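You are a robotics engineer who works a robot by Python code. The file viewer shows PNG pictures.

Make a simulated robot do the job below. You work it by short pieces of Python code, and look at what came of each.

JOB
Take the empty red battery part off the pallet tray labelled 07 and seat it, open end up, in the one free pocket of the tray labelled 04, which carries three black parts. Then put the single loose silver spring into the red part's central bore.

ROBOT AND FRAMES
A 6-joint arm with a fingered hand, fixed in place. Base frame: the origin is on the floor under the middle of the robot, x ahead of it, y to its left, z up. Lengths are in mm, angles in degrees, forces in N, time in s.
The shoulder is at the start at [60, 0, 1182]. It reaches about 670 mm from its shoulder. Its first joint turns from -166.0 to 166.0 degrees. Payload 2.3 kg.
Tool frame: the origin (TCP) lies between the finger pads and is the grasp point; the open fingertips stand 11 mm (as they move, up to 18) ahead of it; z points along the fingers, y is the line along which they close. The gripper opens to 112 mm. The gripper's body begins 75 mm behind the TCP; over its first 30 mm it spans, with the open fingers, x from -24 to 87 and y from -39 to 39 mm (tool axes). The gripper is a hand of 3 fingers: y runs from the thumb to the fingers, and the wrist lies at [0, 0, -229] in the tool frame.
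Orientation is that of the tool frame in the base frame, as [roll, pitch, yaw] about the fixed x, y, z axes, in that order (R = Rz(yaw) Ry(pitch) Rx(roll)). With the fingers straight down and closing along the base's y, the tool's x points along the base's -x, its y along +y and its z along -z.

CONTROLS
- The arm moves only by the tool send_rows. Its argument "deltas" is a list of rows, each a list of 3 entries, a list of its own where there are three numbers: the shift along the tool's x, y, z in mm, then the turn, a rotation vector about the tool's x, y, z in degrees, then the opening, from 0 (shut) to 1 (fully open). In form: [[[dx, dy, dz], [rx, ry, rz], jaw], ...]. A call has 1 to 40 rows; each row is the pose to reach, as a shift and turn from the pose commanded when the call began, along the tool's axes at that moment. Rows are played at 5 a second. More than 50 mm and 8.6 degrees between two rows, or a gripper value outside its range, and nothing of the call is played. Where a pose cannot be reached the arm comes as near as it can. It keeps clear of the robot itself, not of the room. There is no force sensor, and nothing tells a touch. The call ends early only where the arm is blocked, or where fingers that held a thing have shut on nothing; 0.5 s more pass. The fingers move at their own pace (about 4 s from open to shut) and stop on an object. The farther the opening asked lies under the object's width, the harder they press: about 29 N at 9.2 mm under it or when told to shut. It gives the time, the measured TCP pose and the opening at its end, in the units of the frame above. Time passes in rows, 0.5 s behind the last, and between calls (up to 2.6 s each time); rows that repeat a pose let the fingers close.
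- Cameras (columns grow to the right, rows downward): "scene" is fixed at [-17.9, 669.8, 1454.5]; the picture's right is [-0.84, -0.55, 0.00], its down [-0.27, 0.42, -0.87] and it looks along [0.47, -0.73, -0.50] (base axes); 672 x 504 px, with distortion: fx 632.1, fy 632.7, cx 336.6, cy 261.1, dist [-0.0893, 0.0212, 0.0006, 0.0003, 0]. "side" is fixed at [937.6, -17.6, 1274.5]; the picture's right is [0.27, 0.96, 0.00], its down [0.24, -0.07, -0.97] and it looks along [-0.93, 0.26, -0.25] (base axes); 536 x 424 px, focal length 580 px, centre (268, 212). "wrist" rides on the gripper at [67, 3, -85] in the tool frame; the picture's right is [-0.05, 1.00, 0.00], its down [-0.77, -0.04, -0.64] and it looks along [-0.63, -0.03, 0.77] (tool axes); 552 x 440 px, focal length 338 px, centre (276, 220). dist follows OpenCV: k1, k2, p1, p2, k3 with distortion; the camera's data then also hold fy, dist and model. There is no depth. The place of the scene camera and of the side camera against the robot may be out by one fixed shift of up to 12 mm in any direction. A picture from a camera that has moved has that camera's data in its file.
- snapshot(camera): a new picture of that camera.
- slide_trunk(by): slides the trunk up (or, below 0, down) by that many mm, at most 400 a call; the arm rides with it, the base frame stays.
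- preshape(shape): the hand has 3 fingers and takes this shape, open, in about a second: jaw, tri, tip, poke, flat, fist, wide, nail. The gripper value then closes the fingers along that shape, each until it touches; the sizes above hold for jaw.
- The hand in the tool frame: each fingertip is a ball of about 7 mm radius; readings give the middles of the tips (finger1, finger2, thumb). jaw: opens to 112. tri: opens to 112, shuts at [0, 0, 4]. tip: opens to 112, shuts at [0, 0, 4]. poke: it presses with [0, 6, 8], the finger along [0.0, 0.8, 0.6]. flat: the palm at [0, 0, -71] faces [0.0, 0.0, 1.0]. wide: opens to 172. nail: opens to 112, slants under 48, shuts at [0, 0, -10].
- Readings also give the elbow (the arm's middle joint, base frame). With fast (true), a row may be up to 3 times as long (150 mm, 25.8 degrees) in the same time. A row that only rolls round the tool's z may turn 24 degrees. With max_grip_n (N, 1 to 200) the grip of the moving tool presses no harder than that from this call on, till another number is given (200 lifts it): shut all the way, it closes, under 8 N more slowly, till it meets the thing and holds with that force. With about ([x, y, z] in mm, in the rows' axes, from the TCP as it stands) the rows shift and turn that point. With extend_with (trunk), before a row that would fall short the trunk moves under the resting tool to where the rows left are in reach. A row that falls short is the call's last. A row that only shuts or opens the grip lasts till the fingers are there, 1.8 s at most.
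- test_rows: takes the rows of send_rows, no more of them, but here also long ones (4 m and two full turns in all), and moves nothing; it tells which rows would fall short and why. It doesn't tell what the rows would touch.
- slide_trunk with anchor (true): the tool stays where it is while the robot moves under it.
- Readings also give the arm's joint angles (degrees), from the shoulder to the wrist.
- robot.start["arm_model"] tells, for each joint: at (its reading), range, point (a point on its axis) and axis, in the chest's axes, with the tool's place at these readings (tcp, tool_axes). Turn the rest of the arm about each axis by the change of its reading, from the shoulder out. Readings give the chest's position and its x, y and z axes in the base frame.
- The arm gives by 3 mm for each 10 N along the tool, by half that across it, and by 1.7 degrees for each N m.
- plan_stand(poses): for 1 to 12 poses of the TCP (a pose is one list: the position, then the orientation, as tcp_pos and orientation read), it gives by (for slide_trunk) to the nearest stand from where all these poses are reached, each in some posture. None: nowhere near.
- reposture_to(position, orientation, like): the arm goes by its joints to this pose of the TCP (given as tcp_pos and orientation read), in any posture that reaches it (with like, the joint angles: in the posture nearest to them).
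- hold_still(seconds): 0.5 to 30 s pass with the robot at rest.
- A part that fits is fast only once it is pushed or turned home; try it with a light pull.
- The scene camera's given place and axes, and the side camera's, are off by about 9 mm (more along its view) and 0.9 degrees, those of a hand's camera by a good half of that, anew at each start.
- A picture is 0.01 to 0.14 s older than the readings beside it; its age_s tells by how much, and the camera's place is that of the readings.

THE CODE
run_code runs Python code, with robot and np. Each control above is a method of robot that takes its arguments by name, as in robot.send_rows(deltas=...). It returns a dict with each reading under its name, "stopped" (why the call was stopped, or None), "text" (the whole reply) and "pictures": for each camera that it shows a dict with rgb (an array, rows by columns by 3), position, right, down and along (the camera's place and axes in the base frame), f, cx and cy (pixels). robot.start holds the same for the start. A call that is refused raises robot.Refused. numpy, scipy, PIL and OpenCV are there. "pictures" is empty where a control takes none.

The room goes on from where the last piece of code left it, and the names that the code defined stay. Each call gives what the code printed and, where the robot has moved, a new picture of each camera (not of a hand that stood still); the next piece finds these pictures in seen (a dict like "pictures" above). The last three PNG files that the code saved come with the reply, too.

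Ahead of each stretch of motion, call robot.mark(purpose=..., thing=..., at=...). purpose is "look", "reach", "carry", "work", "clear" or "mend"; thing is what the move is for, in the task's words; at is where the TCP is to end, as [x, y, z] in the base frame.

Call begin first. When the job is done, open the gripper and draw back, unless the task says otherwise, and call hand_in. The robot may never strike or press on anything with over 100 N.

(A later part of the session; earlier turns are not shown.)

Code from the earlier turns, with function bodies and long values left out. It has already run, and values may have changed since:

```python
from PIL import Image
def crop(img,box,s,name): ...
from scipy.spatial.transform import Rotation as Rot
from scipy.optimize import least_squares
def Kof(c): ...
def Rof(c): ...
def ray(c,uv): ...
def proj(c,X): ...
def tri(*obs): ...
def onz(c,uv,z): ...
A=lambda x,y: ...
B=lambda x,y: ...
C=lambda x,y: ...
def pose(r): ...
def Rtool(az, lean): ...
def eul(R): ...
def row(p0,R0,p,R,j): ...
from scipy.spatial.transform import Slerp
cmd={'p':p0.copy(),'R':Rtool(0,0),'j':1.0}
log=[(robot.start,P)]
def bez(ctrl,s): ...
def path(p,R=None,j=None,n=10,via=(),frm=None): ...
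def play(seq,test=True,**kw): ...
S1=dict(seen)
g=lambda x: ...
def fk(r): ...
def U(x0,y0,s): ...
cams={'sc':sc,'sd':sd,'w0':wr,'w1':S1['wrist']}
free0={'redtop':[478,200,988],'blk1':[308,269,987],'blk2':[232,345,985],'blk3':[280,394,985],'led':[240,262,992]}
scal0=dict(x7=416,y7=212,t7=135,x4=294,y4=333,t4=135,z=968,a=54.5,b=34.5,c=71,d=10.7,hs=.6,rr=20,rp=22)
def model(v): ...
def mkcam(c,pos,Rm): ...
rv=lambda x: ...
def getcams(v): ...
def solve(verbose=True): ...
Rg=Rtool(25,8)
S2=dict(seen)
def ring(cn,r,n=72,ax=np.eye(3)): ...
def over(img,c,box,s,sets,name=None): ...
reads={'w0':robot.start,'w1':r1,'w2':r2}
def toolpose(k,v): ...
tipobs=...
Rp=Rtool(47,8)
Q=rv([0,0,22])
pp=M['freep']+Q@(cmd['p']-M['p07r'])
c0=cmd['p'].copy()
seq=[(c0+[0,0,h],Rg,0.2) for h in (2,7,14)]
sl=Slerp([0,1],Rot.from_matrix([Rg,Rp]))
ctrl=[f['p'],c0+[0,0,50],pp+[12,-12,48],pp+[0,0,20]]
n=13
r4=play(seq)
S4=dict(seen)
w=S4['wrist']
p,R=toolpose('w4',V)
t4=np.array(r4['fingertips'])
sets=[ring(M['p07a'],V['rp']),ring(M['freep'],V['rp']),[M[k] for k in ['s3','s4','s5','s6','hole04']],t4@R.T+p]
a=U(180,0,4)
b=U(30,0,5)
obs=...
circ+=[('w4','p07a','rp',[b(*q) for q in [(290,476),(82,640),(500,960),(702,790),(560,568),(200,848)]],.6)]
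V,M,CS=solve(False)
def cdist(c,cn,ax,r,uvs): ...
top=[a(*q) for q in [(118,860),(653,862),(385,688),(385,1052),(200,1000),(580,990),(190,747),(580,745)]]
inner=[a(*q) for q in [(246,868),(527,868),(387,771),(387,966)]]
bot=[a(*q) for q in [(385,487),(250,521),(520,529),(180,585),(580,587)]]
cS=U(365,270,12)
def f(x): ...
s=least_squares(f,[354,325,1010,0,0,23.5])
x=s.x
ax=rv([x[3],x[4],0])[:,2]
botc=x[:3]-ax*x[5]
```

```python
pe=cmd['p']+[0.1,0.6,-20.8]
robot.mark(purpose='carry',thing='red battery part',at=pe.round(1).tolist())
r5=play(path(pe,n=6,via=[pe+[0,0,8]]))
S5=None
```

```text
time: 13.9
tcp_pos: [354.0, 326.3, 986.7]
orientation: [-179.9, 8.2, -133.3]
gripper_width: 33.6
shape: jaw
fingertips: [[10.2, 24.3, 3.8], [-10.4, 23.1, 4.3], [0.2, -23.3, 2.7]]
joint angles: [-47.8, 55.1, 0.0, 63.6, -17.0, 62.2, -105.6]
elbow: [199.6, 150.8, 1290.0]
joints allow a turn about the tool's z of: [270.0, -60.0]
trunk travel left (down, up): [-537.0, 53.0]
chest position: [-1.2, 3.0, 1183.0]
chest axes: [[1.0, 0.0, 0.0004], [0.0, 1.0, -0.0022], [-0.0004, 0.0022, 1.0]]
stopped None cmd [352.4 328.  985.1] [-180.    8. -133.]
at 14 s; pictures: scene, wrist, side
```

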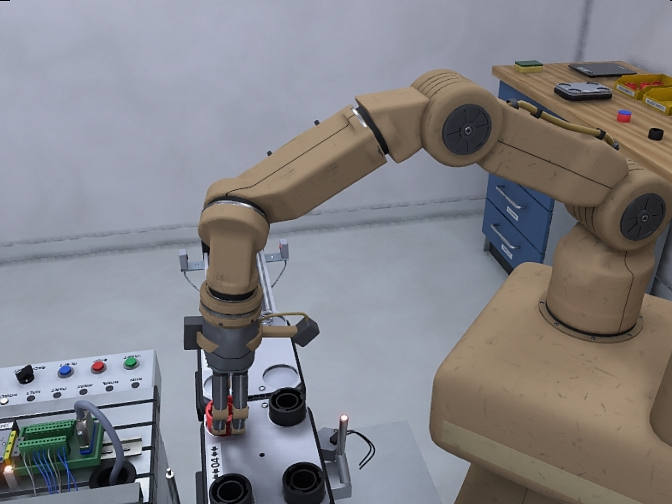

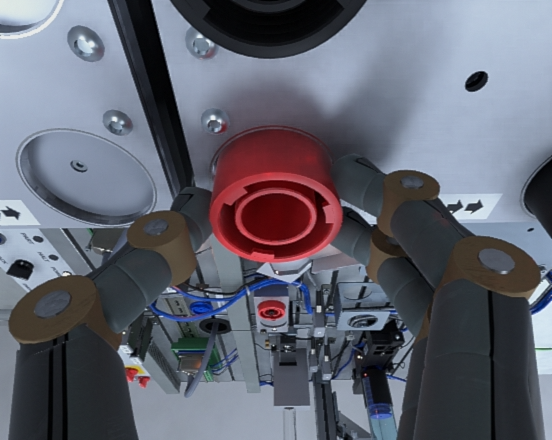

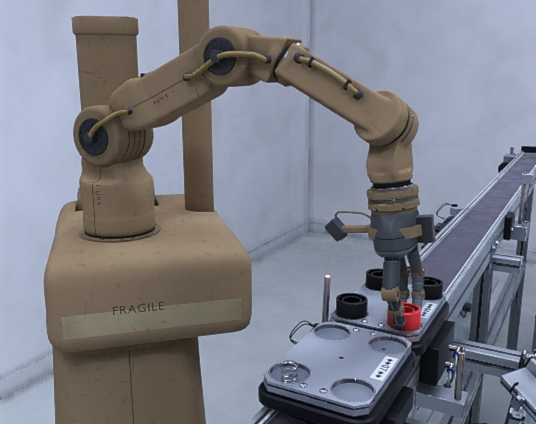

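```python
S5=dict(seen);log.append((r5,S5));w=S5['wrist']
cams['w5']=w;reads['w5']=r5;CS=getcams(V)
i1=over(w['rgb'],CS['w5'],(190,100,365,275),4,[])
i2=over(S5['side']['rgb'],CS['sd'],(370,280,440,350),10,[ring(M['freep'],V['rp']),ring([*M['freep'][:2],989.8],20)])
Image.fromarray(np.hstack([i1,i2])).save('a.png')
a=U(180,0,5)
spr_top,e=tri((CS['w1'],a(253,432)),(CS['sd'],U(262,345,10)(275,183)),(CS['sc'],U(195,300,12)(860,165)));print(spr_top,e)
print(onz(CS['w1'],a(266,368),966.6+.5))
def sprsets(c,zt,r=8): return [ring([c[0],c[1],zt],r,36),ring([c[0],c[1],966.6],r,36)]
ss=sprsets(spr_top,spr_top[2])
i1=over(S1['wrist']['rgb'],CS['w1'],(200,45,265,110),10,ss)
i2=over(S5['side']['rgb'],CS['sd'],(265,347,315,397),13,ss)
i3=over(S1['scene']['rgb'],CS['sc'],(242,295,292,345),13,ss)
i4=over(S2['wrist']['rgb'],CS['w2'],(65,-60,195,70),5,ss)
Image.fromarray(np.vstack([np.hstack([i1,i2]),np.hstack([i3,i4])])).save('b.png')
```

```text
[431.66058624 154.80732218 982.28732033] [1.0, 0.8, 1.2]
[432.37505168 154.24747218 967.1       ]
at 14 s; pictures: a.png, b.png
```

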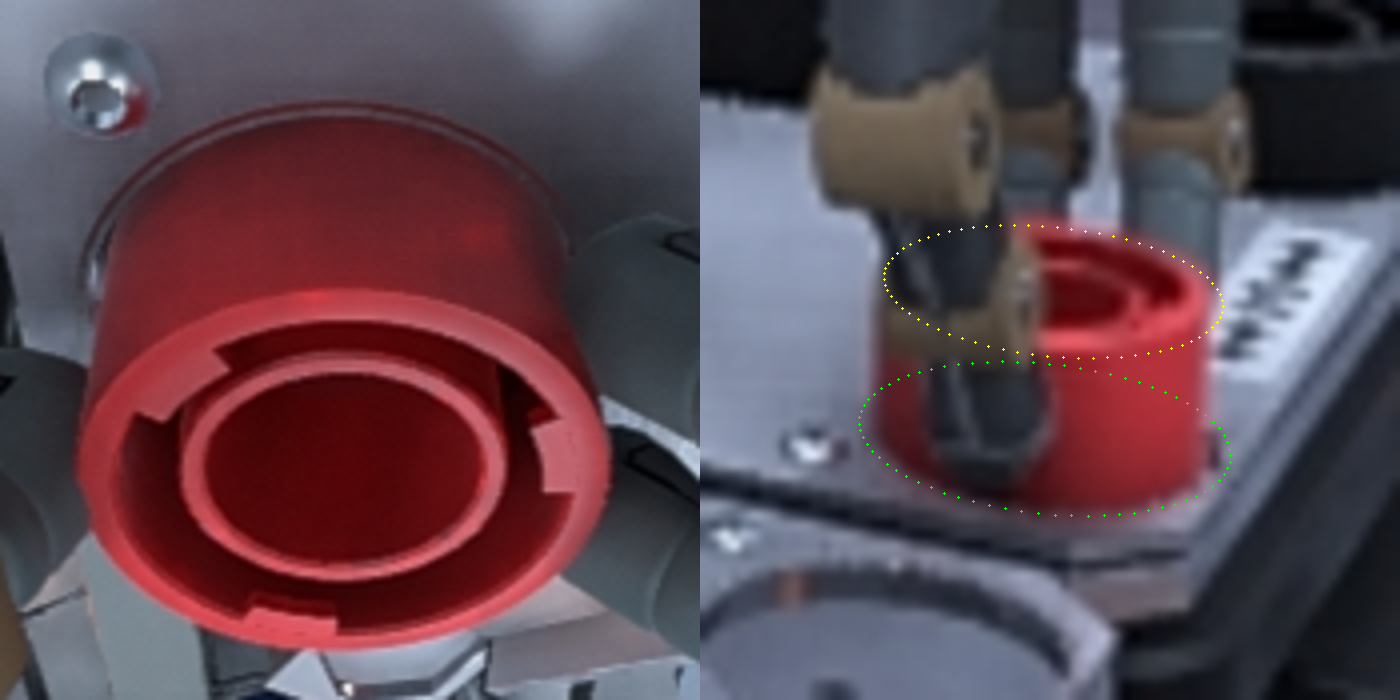

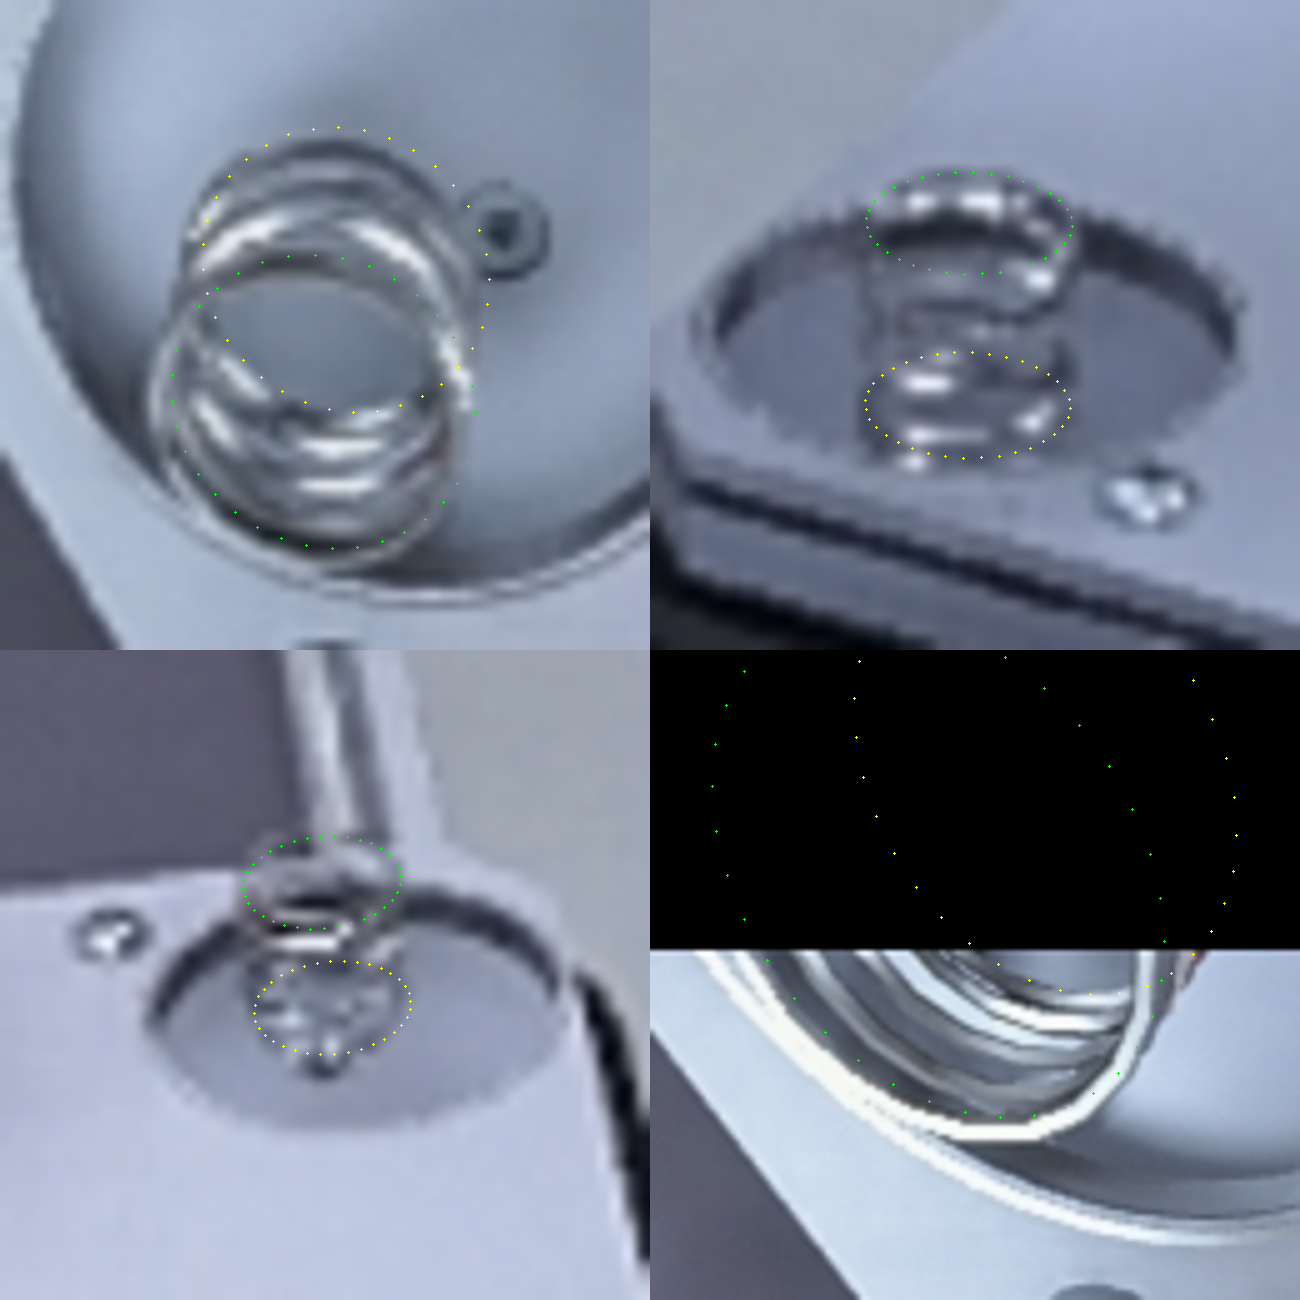

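```python
c0=cmd['p'].copy()
robot.mark(purpose='clear',thing='red battery part',at=(c0+[0,0,28]).round(1).tolist())
seq=[(c0,Rp,0.46)]+[(c0+[0,0,h],Rp,0.48) for h in (3,10,20,28)]
r6=play(seq)
S6={k:robot.snapshot(camera=k)['pictures'][k] for k in ('wrist','side','scene')};log.append((r6,S6))
Rs=Rtool(23,4)
spr=np.array([432.3,154.2,979.0])
ps=spr-Rs@[0,2,3.5]
print(ps)
robot.mark(purpose='reach',thing='silver spring',at=ps.round(1).tolist())
pe=ps+[0,0,4]
seq=path(pe,Rs,0.32,n=16,via=[cmd['p']+[10,-20,22],pe+[-3,6,62],pe+[0,0,45]])
print(np.array([q[0] for q in seq]).round(1))
r7=play(seq)
```

```text
time: 16.1
tcp_pos: [354.0, 327.0, 1014.7]
orientation: [-179.9, 8.2, -133.3]
gripper_width: 52.5
shape: jaw
fingertips: [[9.3, 32.8, 3.7], [-10.1, 33.0, 4.0], [-0.4, -34.0, 3.3]]
joint angles: [-47.9, 52.7, 0.0, 60.5, -19.1, 68.8, -107.6]
elbow: [193.2, 147.3, 1297.5]
joints allow a turn about the tool's z of: [280.0, -60.0]
trunk travel left (down, up): [-537.0, 53.0]
chest position: [-1.2, 3.0, 1183.0]
chest axes: [[1.0, 0.0, 0.0004], [0.0, 1.0, -0.0022], [-0.0004, 0.0022, 1.0]]
stopped None cmd [ 352.4  328.  1013.1] [-180.    8. -133.]
[432.85672315 152.2635942  982.49147418]
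[[ 352.9  327.  1014.1]
 [ 354.7  323.2 1016.8]
 [ 358.7  314.9 1020.7]
 [ 365.3  300.5 1025.3]
 [ 374.7  280.1 1029.7]
 [ 386.   255.3 1033.3]
 [ 397.9  229.1 1035.2]
 [ 409.1  204.4 1034.8]
 [ 418.4  184.  1031.9]
 [ 425.1  169.2 1026.6]
 [ 429.4  159.9 1019.2]
 [ 431.6  155.  1010.5]
 [ 432.5  153.  1001.7]
 [ 432.8  152.4  993.9]
 [ 432.9  152.3  988.5]
 [ 432.9  152.3  986.5]]
time: 19.6
tcp_pos: [435.3, 150.5, 985.7]
orientation: [179.8, 4.0, -157.1]
gripper_width: 36.0
shape: jaw
fingertips: [[9.4, 24.7, 4.0], [-10.0, 24.7, 3.6], [-0.8, -24.4, 3.4]]
joint angles: [-21.5, 50.3, 0.0, 73.0, -16.3, 61.8, -108.2]
elbow: [239.0, 71.9, 1305.6]
joints allow a turn about the tool's z of: [280.0, -60.0]
trunk travel left (down, up): [-537.0, 53.0]
chest position: [0.1, 1.3, 1181.7]
chest axes: [[1.0, 0.0, 0.0001], [0.0, 1.0, -0.0016], [-0.0001, 0.0016, 1.0]]
stopped None cmd [432.9 152.3 986.5] [-180.    4. -157.]
at 20 s; pictures: scene, wrist, side
```

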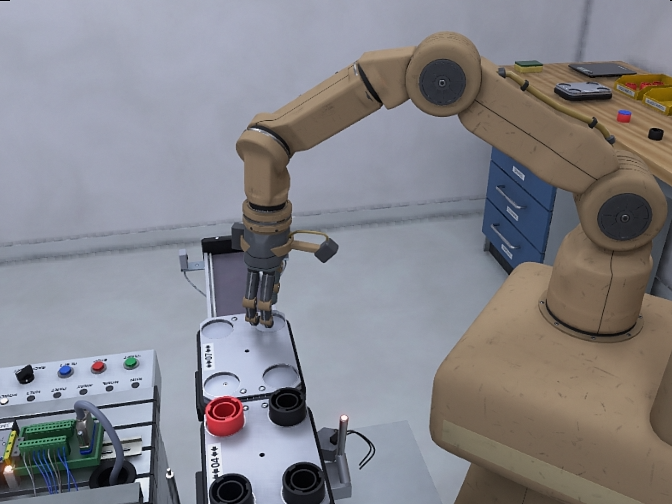

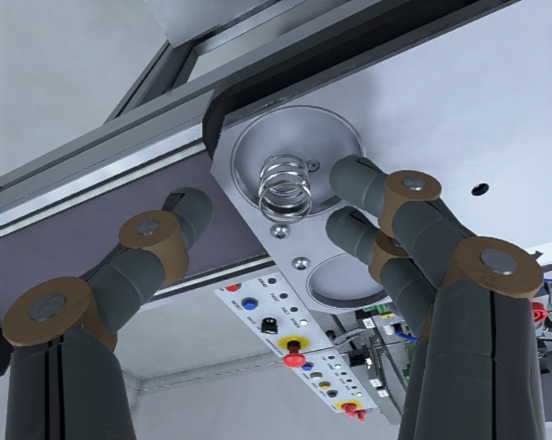

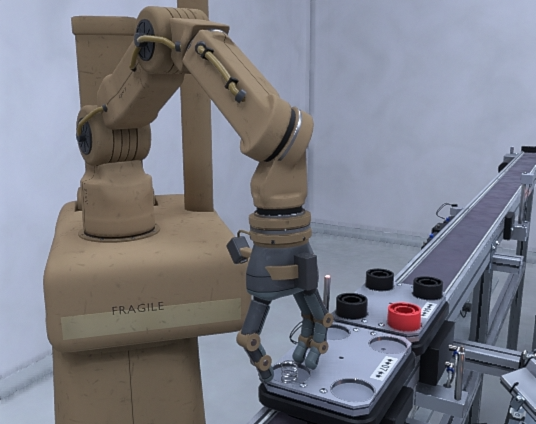

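```python
S7=dict(seen);log.append((r7,S7));w=S7['wrist']
cams['w6']=S6['wrist'];reads['w6']=r6
cams['w7']=w;reads['w7']=r7;CS=getcams(V)
p,R=toolpose('w7',V);t7=np.array(r7['fingertips']);print(p,eul(R))
ss=sprsets([432.3,154.2],983)
over(w['rgb'],CS['w7'],(160,90,400,320),5,[],'a.png')
over(S7['side']['rgb'],CS['sd'],(240,325,340,400),11,ss+[t7@R.T+p],'b.png')
over(S6['wrist']['rgb'],CS['w6'],(100,0,470,220),4,[],'c.png');
```

```text
[435.77943319 150.59925142 985.94312049] [ 179.87498247    3.91731953 -157.14300019]
at 20 s; pictures: a.png, b.png, c.png
```

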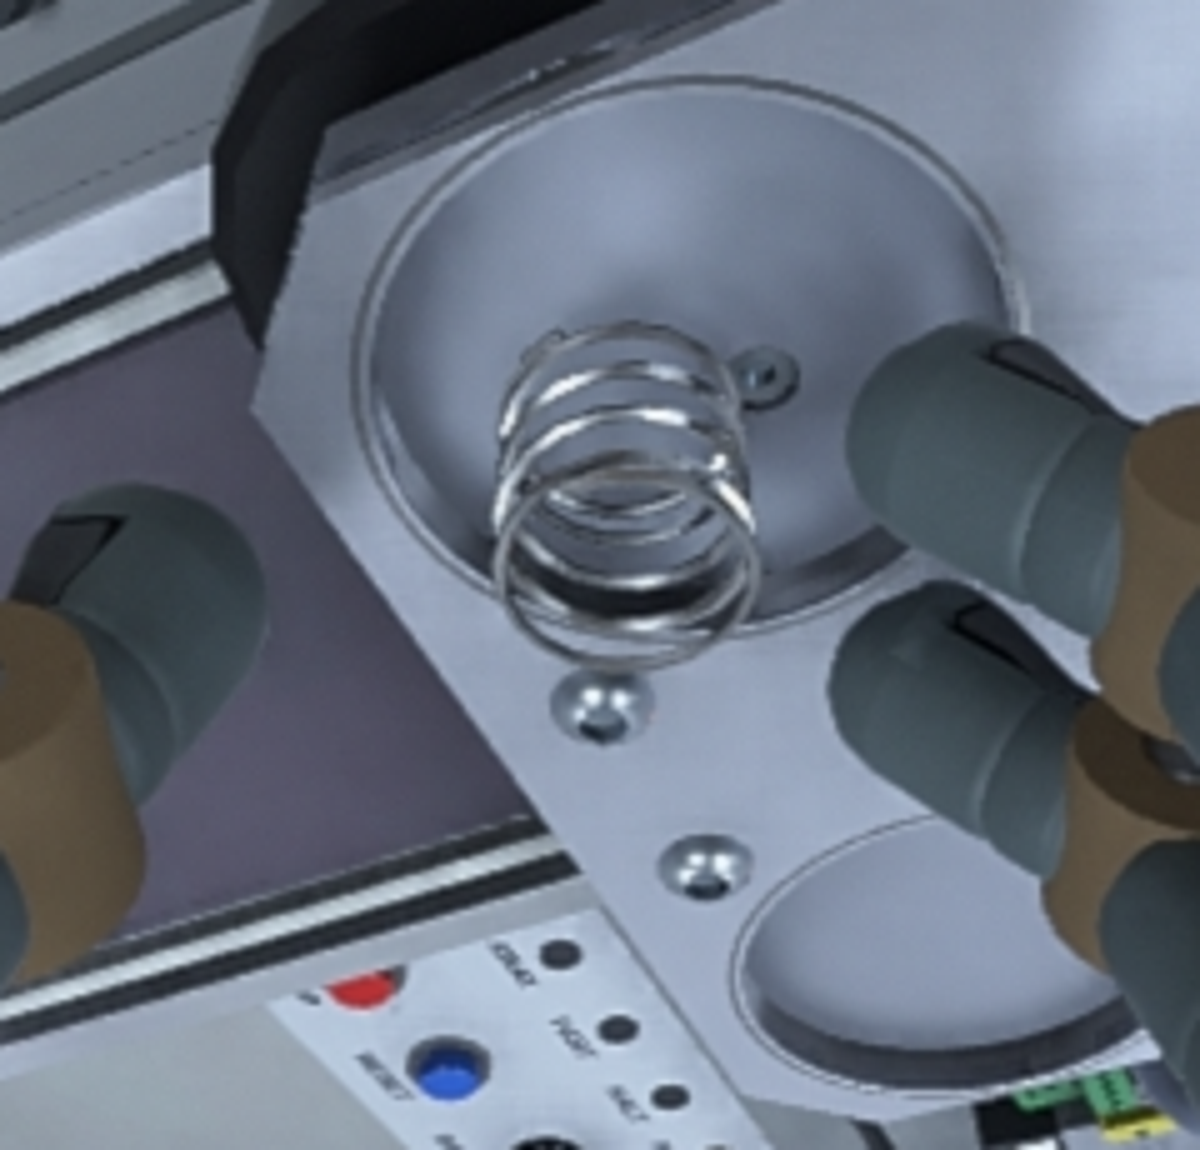

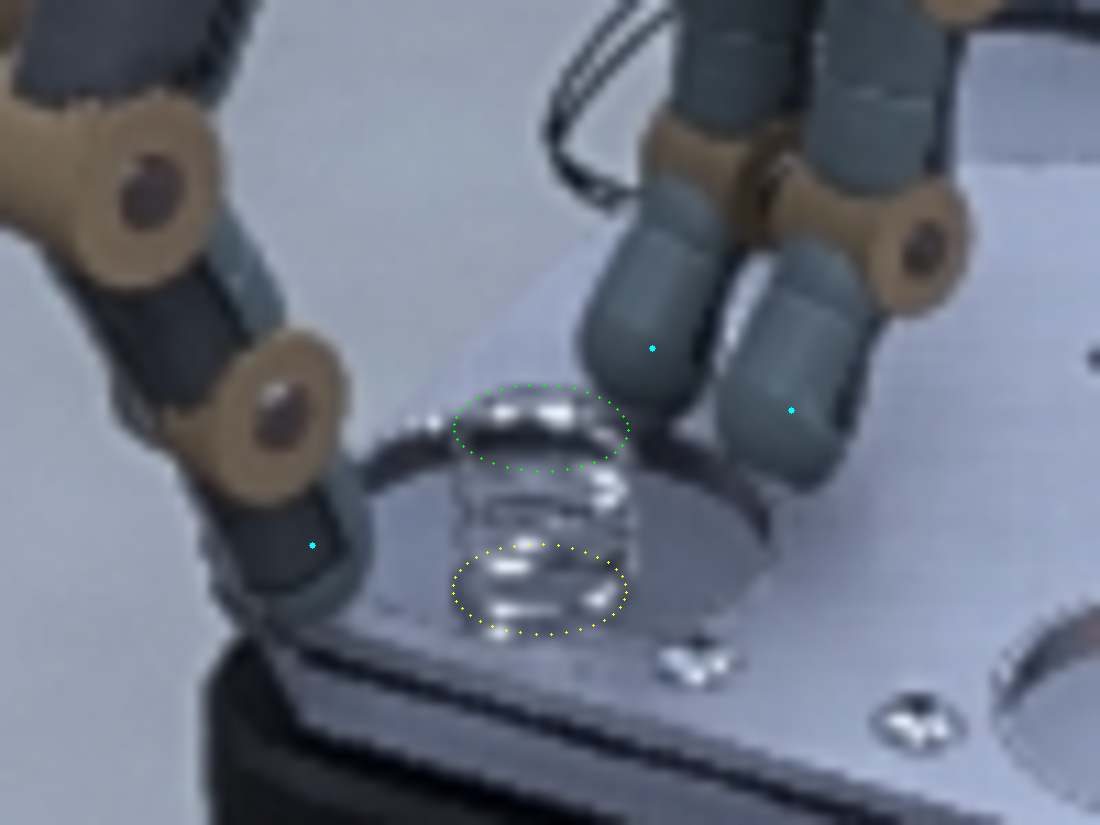

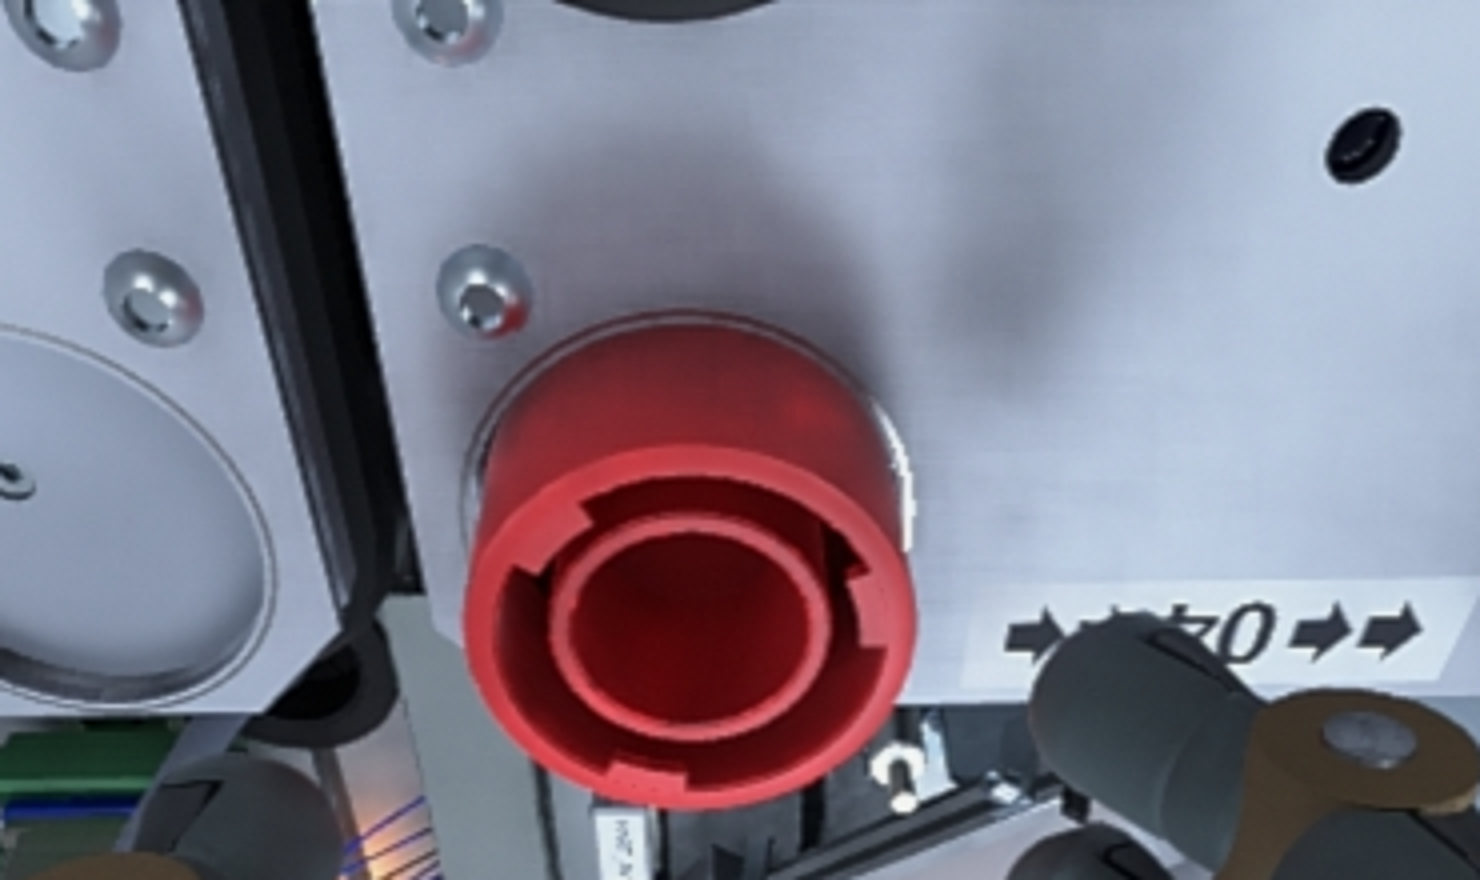

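```python
a=U(160,90,5);b=U(240,325,11);c=U(100,0,4)
obs+=[('w7','s2',a(603,705),.6),('w7','s1',a(706,867),.6),('w7','hole07',(480,189.5),1)]
circ+=[('w7','p07s','rp',[a(*q) for q in [(700,74),(350,370),(1028,300),(450,168),(900,124),(420,545),(760,636)]],.6)]
circ+=[('w7','p07r','rp',[a(*q) for q in [(729,975),(930,1097),(800,862),(790,1065)]],.6)]
obs+=[('w6','s3',c(153,298),.7),('w6','s5',c(484,291),.7),('w6','hole04',c(1363,146),.6)]
circ+=[('w6','freep','rp',[c(*q) for q in [(685,309),(459,505),(916,505),(540,358),(830,355)]],.6)]
free0.update(red2=[354,326,990],bore2=[354,326,988],sprtop=[432,154,983]);scal0.update(rb=10.7,rs=8)
circ+=[('w6','red2','rr',[c(*q) for q in [(463,625),(917,625),(690,444),(690,809),(530,756),(850,756)]],.6)]
circ+=[('w6','bore2','rb',[c(*q) for q in [(570,628),(812,628),(691,531),(691,724)]],.6)]
circ+=[('w7','sprtop','rs',[a(*q) for q in [(494,572),(762,572),(628,463),(628,671),(535,643),(722,643)]],.8)]
d=U(200,45,10)
circ+=[('w1','sprtop','rs',[d(*q) for q in [(148,415),(458,430),(300,268),(310,572)]],.6)]
obs+=[('sd','sprtop',b(545,425),.7)]
tipobs+=[('w7','w7',t7[0],a(975,440),4),('w7','w7',t7[1],a(938,688),4),('w7','w7',t7[2],a(140,605),4),('sd','w7',t7[0],b(648,345),1),('sd','w7',t7[1],b(785,415),1),('sd','w7',t7[2],b(292,543),1)]
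V,M,CS=solve(False)
print({k:np.round(V[k],2) for k in ['z','rr','rp','rb','rs','mount','ew7','ew6']},{k:M[k].round(1) for k in ['freep','red2','bore2','sprtop']})
p,R=toolpose('w7',V);print('tcp',p,eul(R))
print('spring grip point in tool',R.T@(np.array([*M['sprtop'][:2],979])-p))
print('bottom near edge',onz(CS['w7'],a(625,321),967.5), 'bottom far edge', onz(CS['w7'],a(620,518),967))
for q,tz in zip([a(975,440),a(938,688),a(140,605)],t7[:,2]):
    o,v=ray(CS['w7'],q);o=R.T@(o-p);v=R.T@v;print((o+v*(tz-o[2])/v[2]).round(1))
```

```text
{'z': np.float64(970.67), 'rr': np.float64(19.86), 'rp': np.float64(22.12), 'rb': np.float64(46.49), 'rs': np.float64(8.38), 'mount': array([-1.87,  1.55,  4.44, -0.17, -0.23, -0.4 ]), 'ew7': array([ 0.27,  0.15,  0.07, -0.  ,  0.05,  0.04]), 'ew6': array([ 0.41, -0.32, -0.11, -0.04,  0.01,  0.02])} {'freep': array([354. , 326.7, 970.7]), 'red2': array([353.4, 326.3, 990.4]), 'bore2': array([532.7, 499.5, 662.5]), 'sprtop': array([432.6, 154.7, 982.9])}
tcp [435.47737936 150.76202456 985.87590364] [ 179.86025682    3.8738479  -157.10036495]
spring grip point in tool [1.62634407 4.73068468 6.79308052]
bottom near edge [424.50455478 151.7557203  967.5       ] bottom far edge [440.34843505 157.6457646  967.        ]
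[ 9.7 25.5  4. ]
[-9.4 25.1  3.6]
[ -0.  -26.2   3.4]
at 20 s; pictures: none, as the robot has not moved
```

```python
circ=[q for q in circ if q[1]!='bore2'];free0.pop('bore2');scal0.pop('rb')
pe=cmd['p']+Rs@[1.8,3.0,3.0]
robot.mark(purpose='reach',thing='silver spring',at=pe.round(1).tolist())
seq=path(pe,Rs,0.22,n=3)+[(pe,Rs,0.17),(pe,Rs,0.0)]
r8=play(seq,max_grip_n=5)
```

```text
time: 22.5
tcp_pos: [432.4, 152.0, 983.1]
orientation: [179.8, 4.0, -157.1]
gripper_width: 9.2
shape: jaw
fingertips: [[9.9, 11.7, 4.8], [-10.0, 11.9, 4.3], [-0.3, -10.1, 3.7]]
joint angles: [-21.8, 50.1, 0.0, 74.1, -16.0, 60.6, -107.5]
elbow: [242.6, 73.8, 1305.1]
joints allow a turn about the tool's z of: [280.0, -60.0]
trunk travel left (down, up): [-537.0, 53.0]
chest position: [0.1, 1.3, 1181.7]
chest axes: [[1.0, 0.0, 0.0002], [0.0, 1.0, -0.0016], [-0.0002, 0.0016, 1.0]]
stopped None cmd [430.2 154.4 983.4] [-180.    4. -157.]
at 23 s; pictures: scene, wrist, side
```

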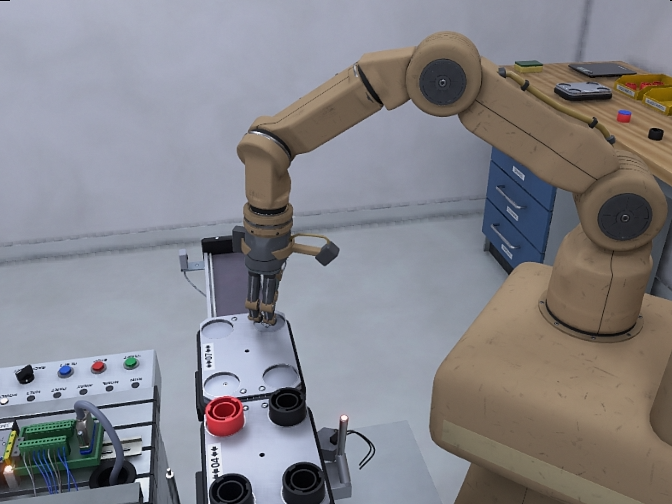

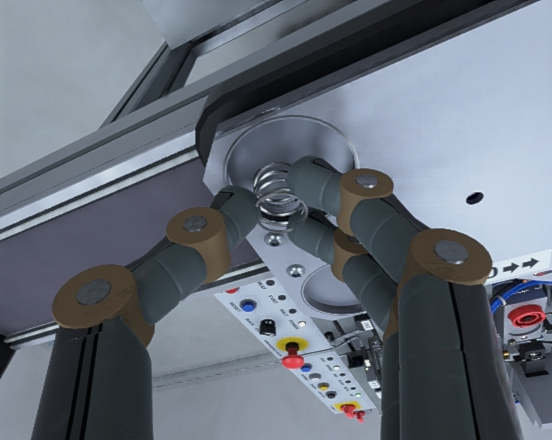

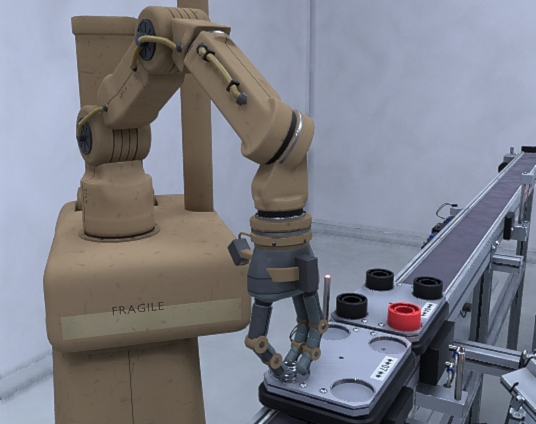

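```python
S8=dict(seen);log.append((r8,S8));w=S8['wrist']
cams['w8']=w;reads['w8']=r8;CS=getcams(V)
p,R=toolpose('w8',V);t8=np.array(r8['fingertips']);print(p,eul(R))
ss=sprsets([432.5,154.7],982.9,8.3)
over(w['rgb'],CS['w8'],(190,110,370,290),6,ss+[t8@R.T+p,[M['s1'],M['s2']]],'a.png')
over(S8['side']['rgb'],CS['sd'],(240,325,340,400),11,ss+[t8@R.T+p],'b.png');
```

```text
[432.5606519  152.27736631 982.89455056] [ 179.8360979     3.93135228 -157.11668202]
at 23 s; pictures: a.png, b.png
```

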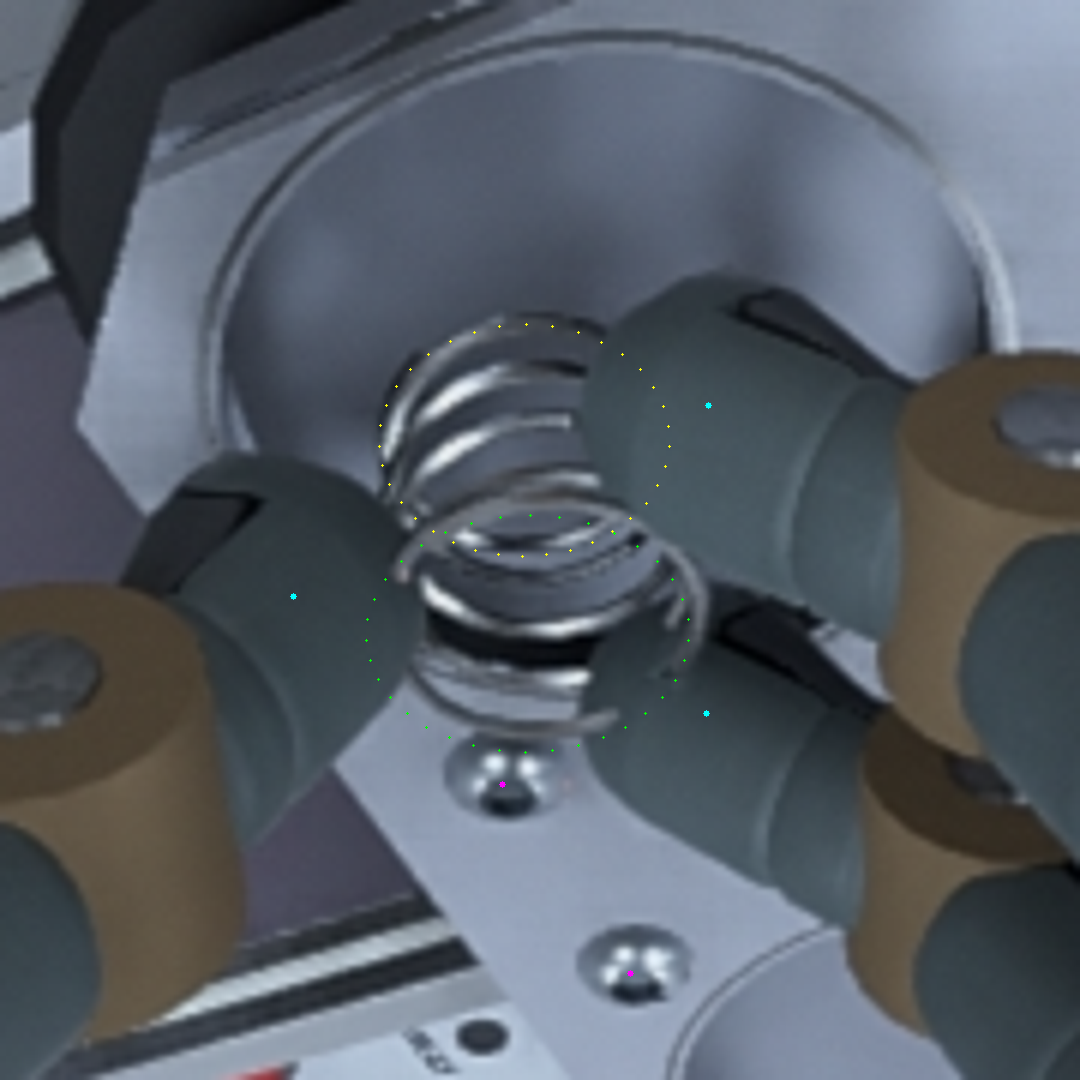

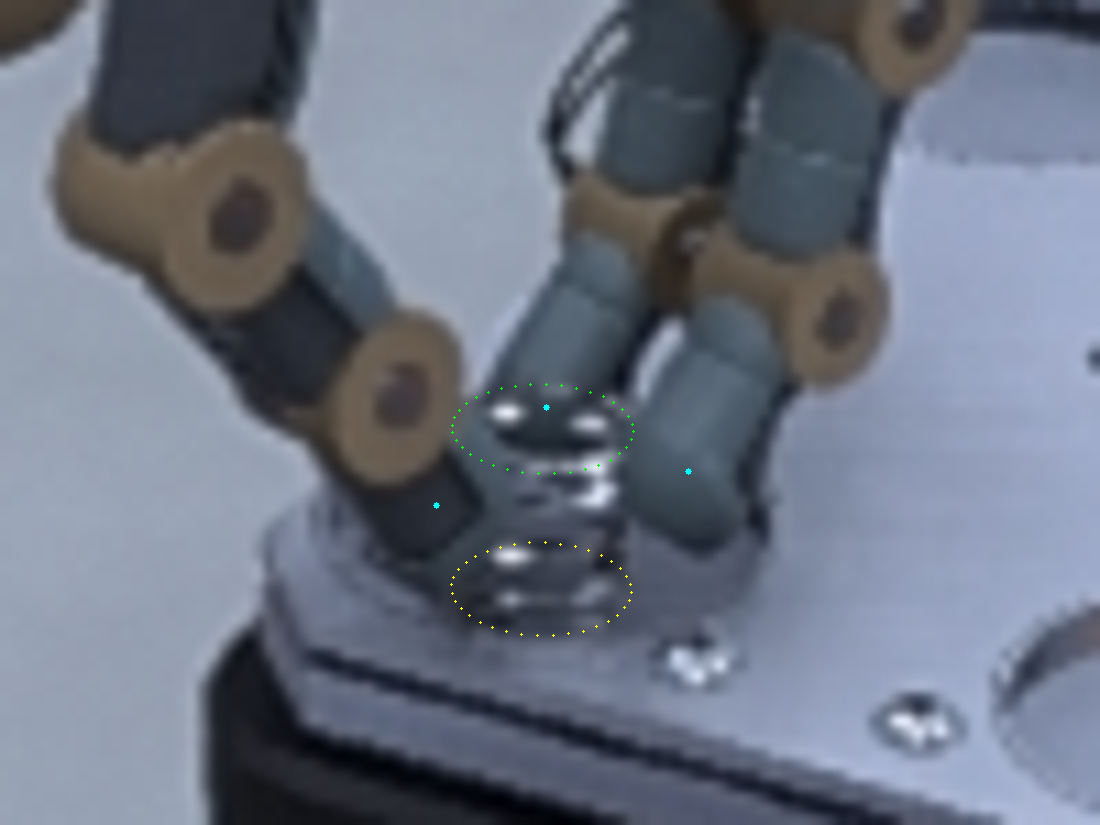

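```python
Rb=Rtool(47,4)
pb=np.array([353.1,326.6,1014.5])
robot.mark(purpose='carry',thing='silver spring',at=[354.6,324.3,1002])
c0=cmd['p'].copy()
seq=[(c0+[0,0,h],Rs,0.0) for h in (2,7,14,22)]
sl=Slerp([0,1],Rot.from_matrix([Rs,Rb]))
ctrl=[seq[-1][0],c0+[0,0,68],pb+[8,-16,30],pb]
n=15
for i in range(1,n+1):
    t=i/n;s=t+t*t-t**3
    seq.append((bez(ctrl,s),sl(min(1,s*s*(3-2*s))).as_matrix(),0.0))
r9=play(seq)
```

```text
time: 26.6
tcp_pos: [355.5, 324.5, 1014.8]
orientation: [179.8, 4.2, -133.0]
gripper_width: 9.3
shape: jaw
fingertips: [[9.6, 12.5, 3.8], [-10.6, 11.5, 2.9], [-0.1, -11.2, 3.2]]
joint angles: [-47.4, 57.9, 0.0, 49.4, -22.9, 80.9, -112.8]
elbow: [203.3, 154.2, 1277.9]
joints allow a turn about the tool's z of: [280.0, -60.0]
trunk travel left (down, up): [-537.0, 53.0]
chest position: [0.8, 2.6, 1182.4]
chest axes: [[1.0, 0.0, 0.0004], [0.0, 1.0, -0.0022], [-0.0004, 0.0022, 1.0]]
stopped None cmd [ 353.1  326.6 1014.5] [-180.    4. -133.]
at 27 s; pictures: scene, wrist, side
```

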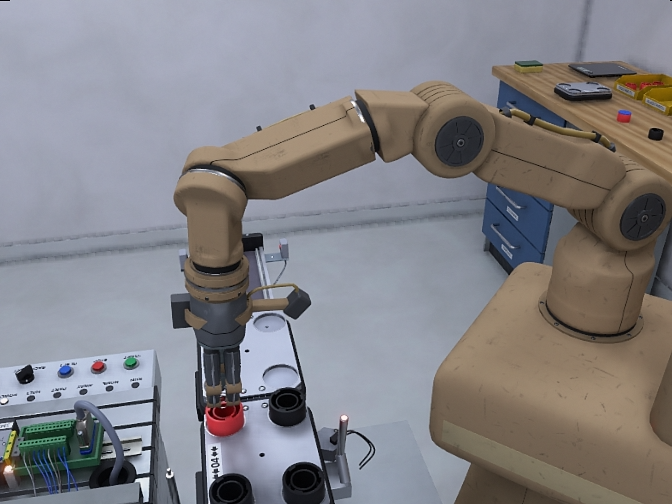

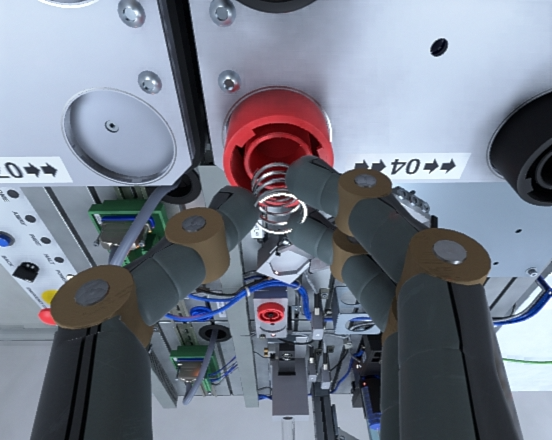

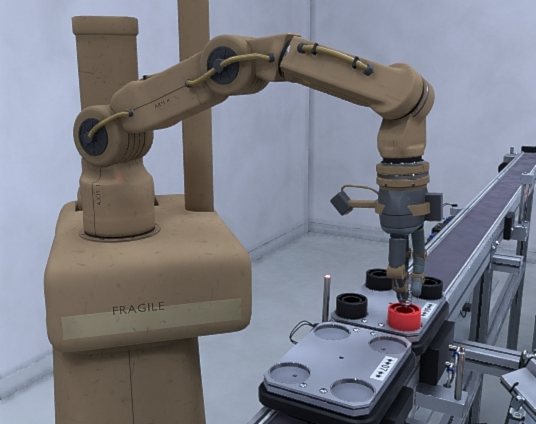

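```python
S9=dict(seen);log.append((r9,S9));w=S9['wrist']
cams['w9']=w;reads['w9']=r9;CS=getcams(V)
p,R=toolpose('w9',V);t9=np.array(r9['fingertips']);print(p,eul(R))
p8,R8=toolpose('w8',V)
ss9=[(x-p8)@R8@R.T+p for x in ss];print(ss9[1].mean(0),M['red2'])
sets=ss9+[ring(M['red2'],19.9),[M['s5'],M['s3']]]
over(w['rgb'],CS['w9'],(195,60,365,250),6,sets,'a.png')
over(S9['side']['rgb'],CS['sd'],(375,275,435,340),15,sets,'b.png')
over(S9['scene']['rgb'],CS['sc'],(195,380,255,445),15,sets,'c.png');
```

```text
[ 355.78367919  325.28836873 1015.23319645] [ 179.81934844    4.18997908 -133.00283642]
[354.78518787 327.53181412 998.94347028] [353.387902   326.30267843 990.35328132]
at 27 s; pictures: a.png, b.png, c.png
```

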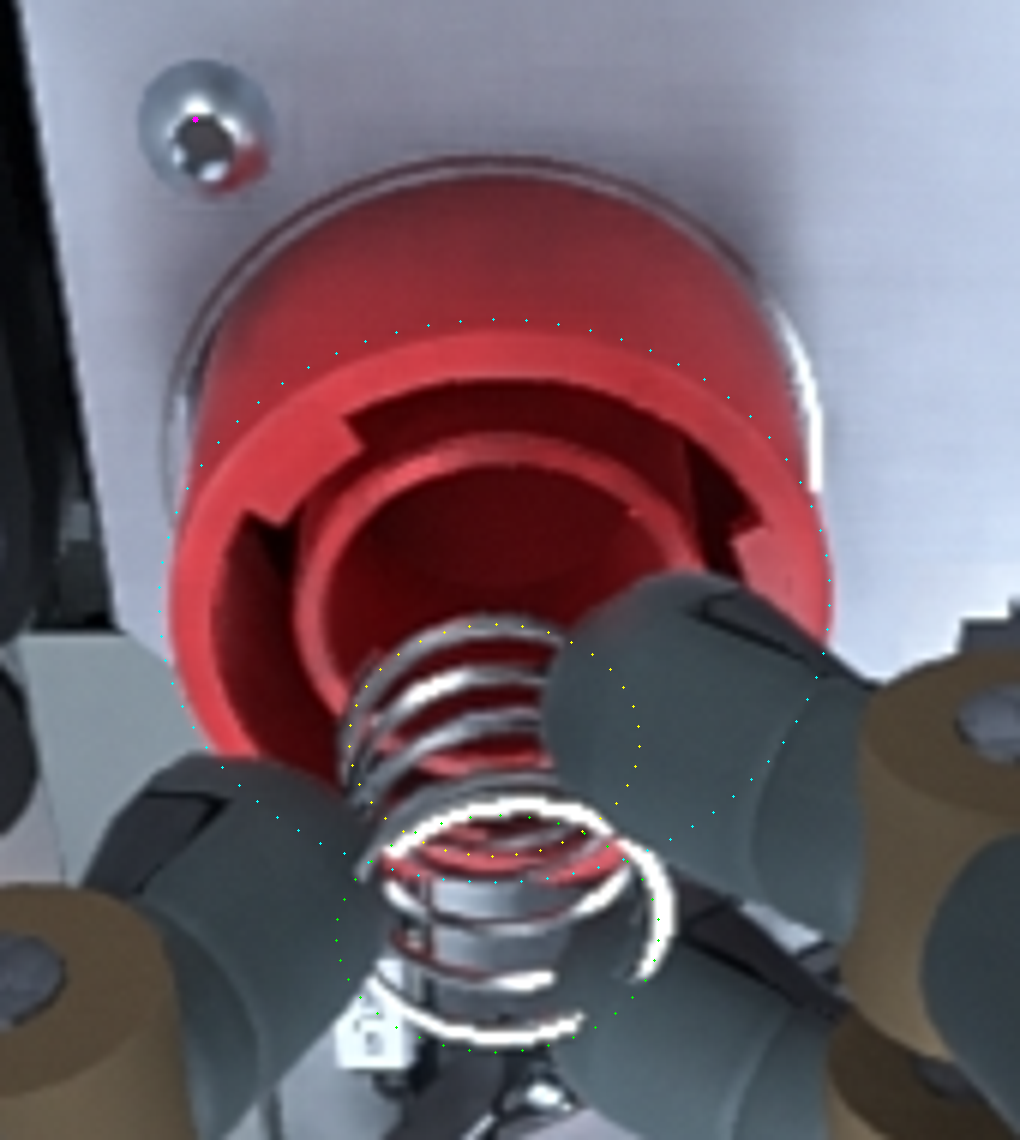

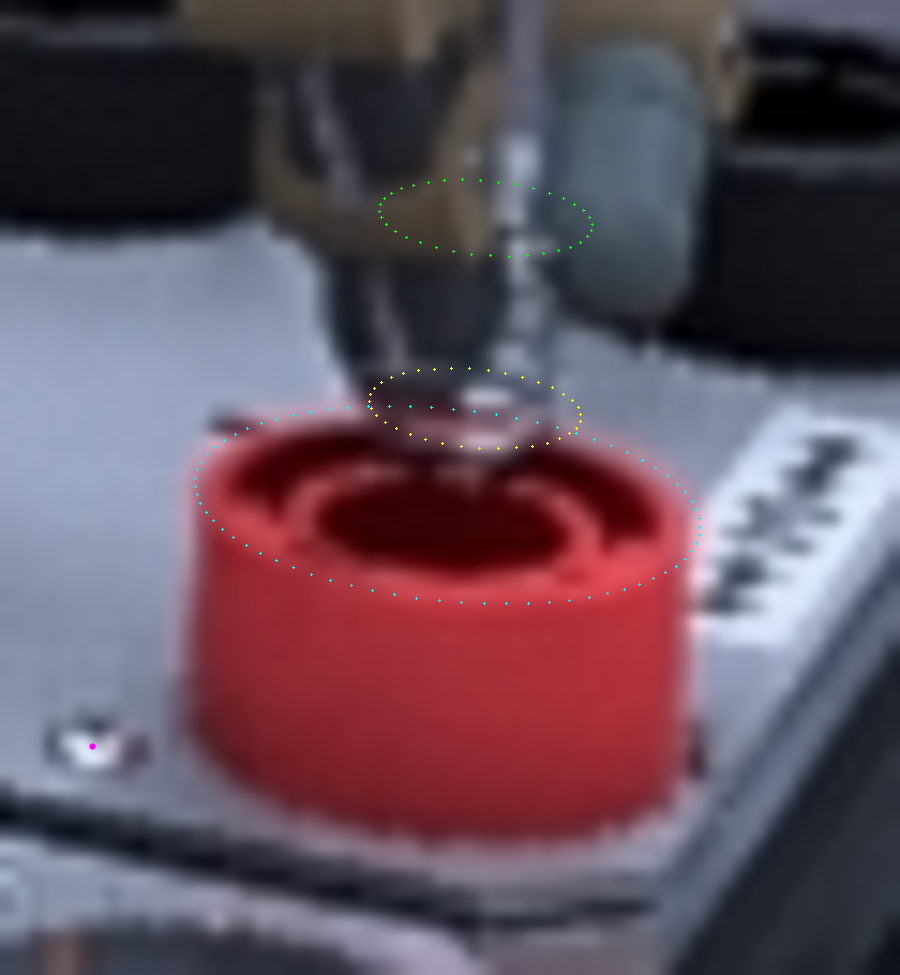

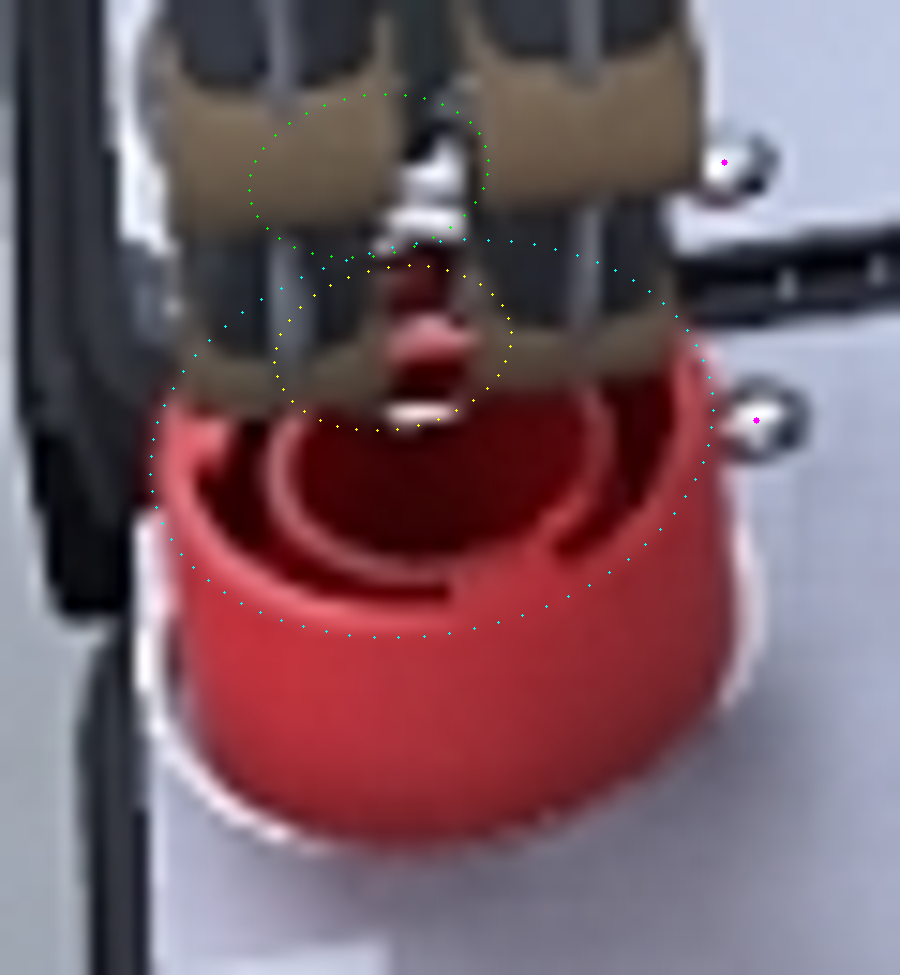

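```python
pe=cmd['p']+Rtool(47,0)@[0.9,0.3,12.5]
robot.mark(purpose='carry',thing='silver spring',at=pe.round(1).tolist())
r10=play(path(pe,n=5,via=[pe+[0,0,6]]))
S10={k:robot.snapshot(camera=k)['pictures'][k] for k in ('wrist','side','scene')}
over(S10['wrist']['rgb'],CS['w9'],(195,90,365,270),6,[],'a.png')
over(S10['side']['rgb'],CS['sd'],(375,275,435,340),15,[],'b.png');
```

```text
time: 27.8
tcp_pos: [352.4, 325.3, 1003.1]
orientation: [179.8, 4.2, -133.0]
gripper_width: 9.2
shape: jaw
fingertips: [[9.9, 10.9, 2.3], [-10.6, 11.5, 2.9], [-0.4, -11.5, 3.5]]
joint angles: [-47.6, 58.3, 0.0, 52.1, -21.5, 77.1, -111.2]
elbow: [202.7, 155.5, 1279.2]
joints allow a turn about the tool's z of: [280.0, -60.0]
trunk travel left (down, up): [-537.0, 53.0]
chest position: [0.7, 2.6, 1182.4]
chest axes: [[1.0, 0.0, 0.0004], [0.0, 1.0, -0.0022], [-0.0004, 0.0022, 1.0]]
stopped None cmd [ 352.3  326.1 1002. ] [-180.    4. -133.]
at 28 s; pictures: scene, wrist, side, a.png, b.png
```

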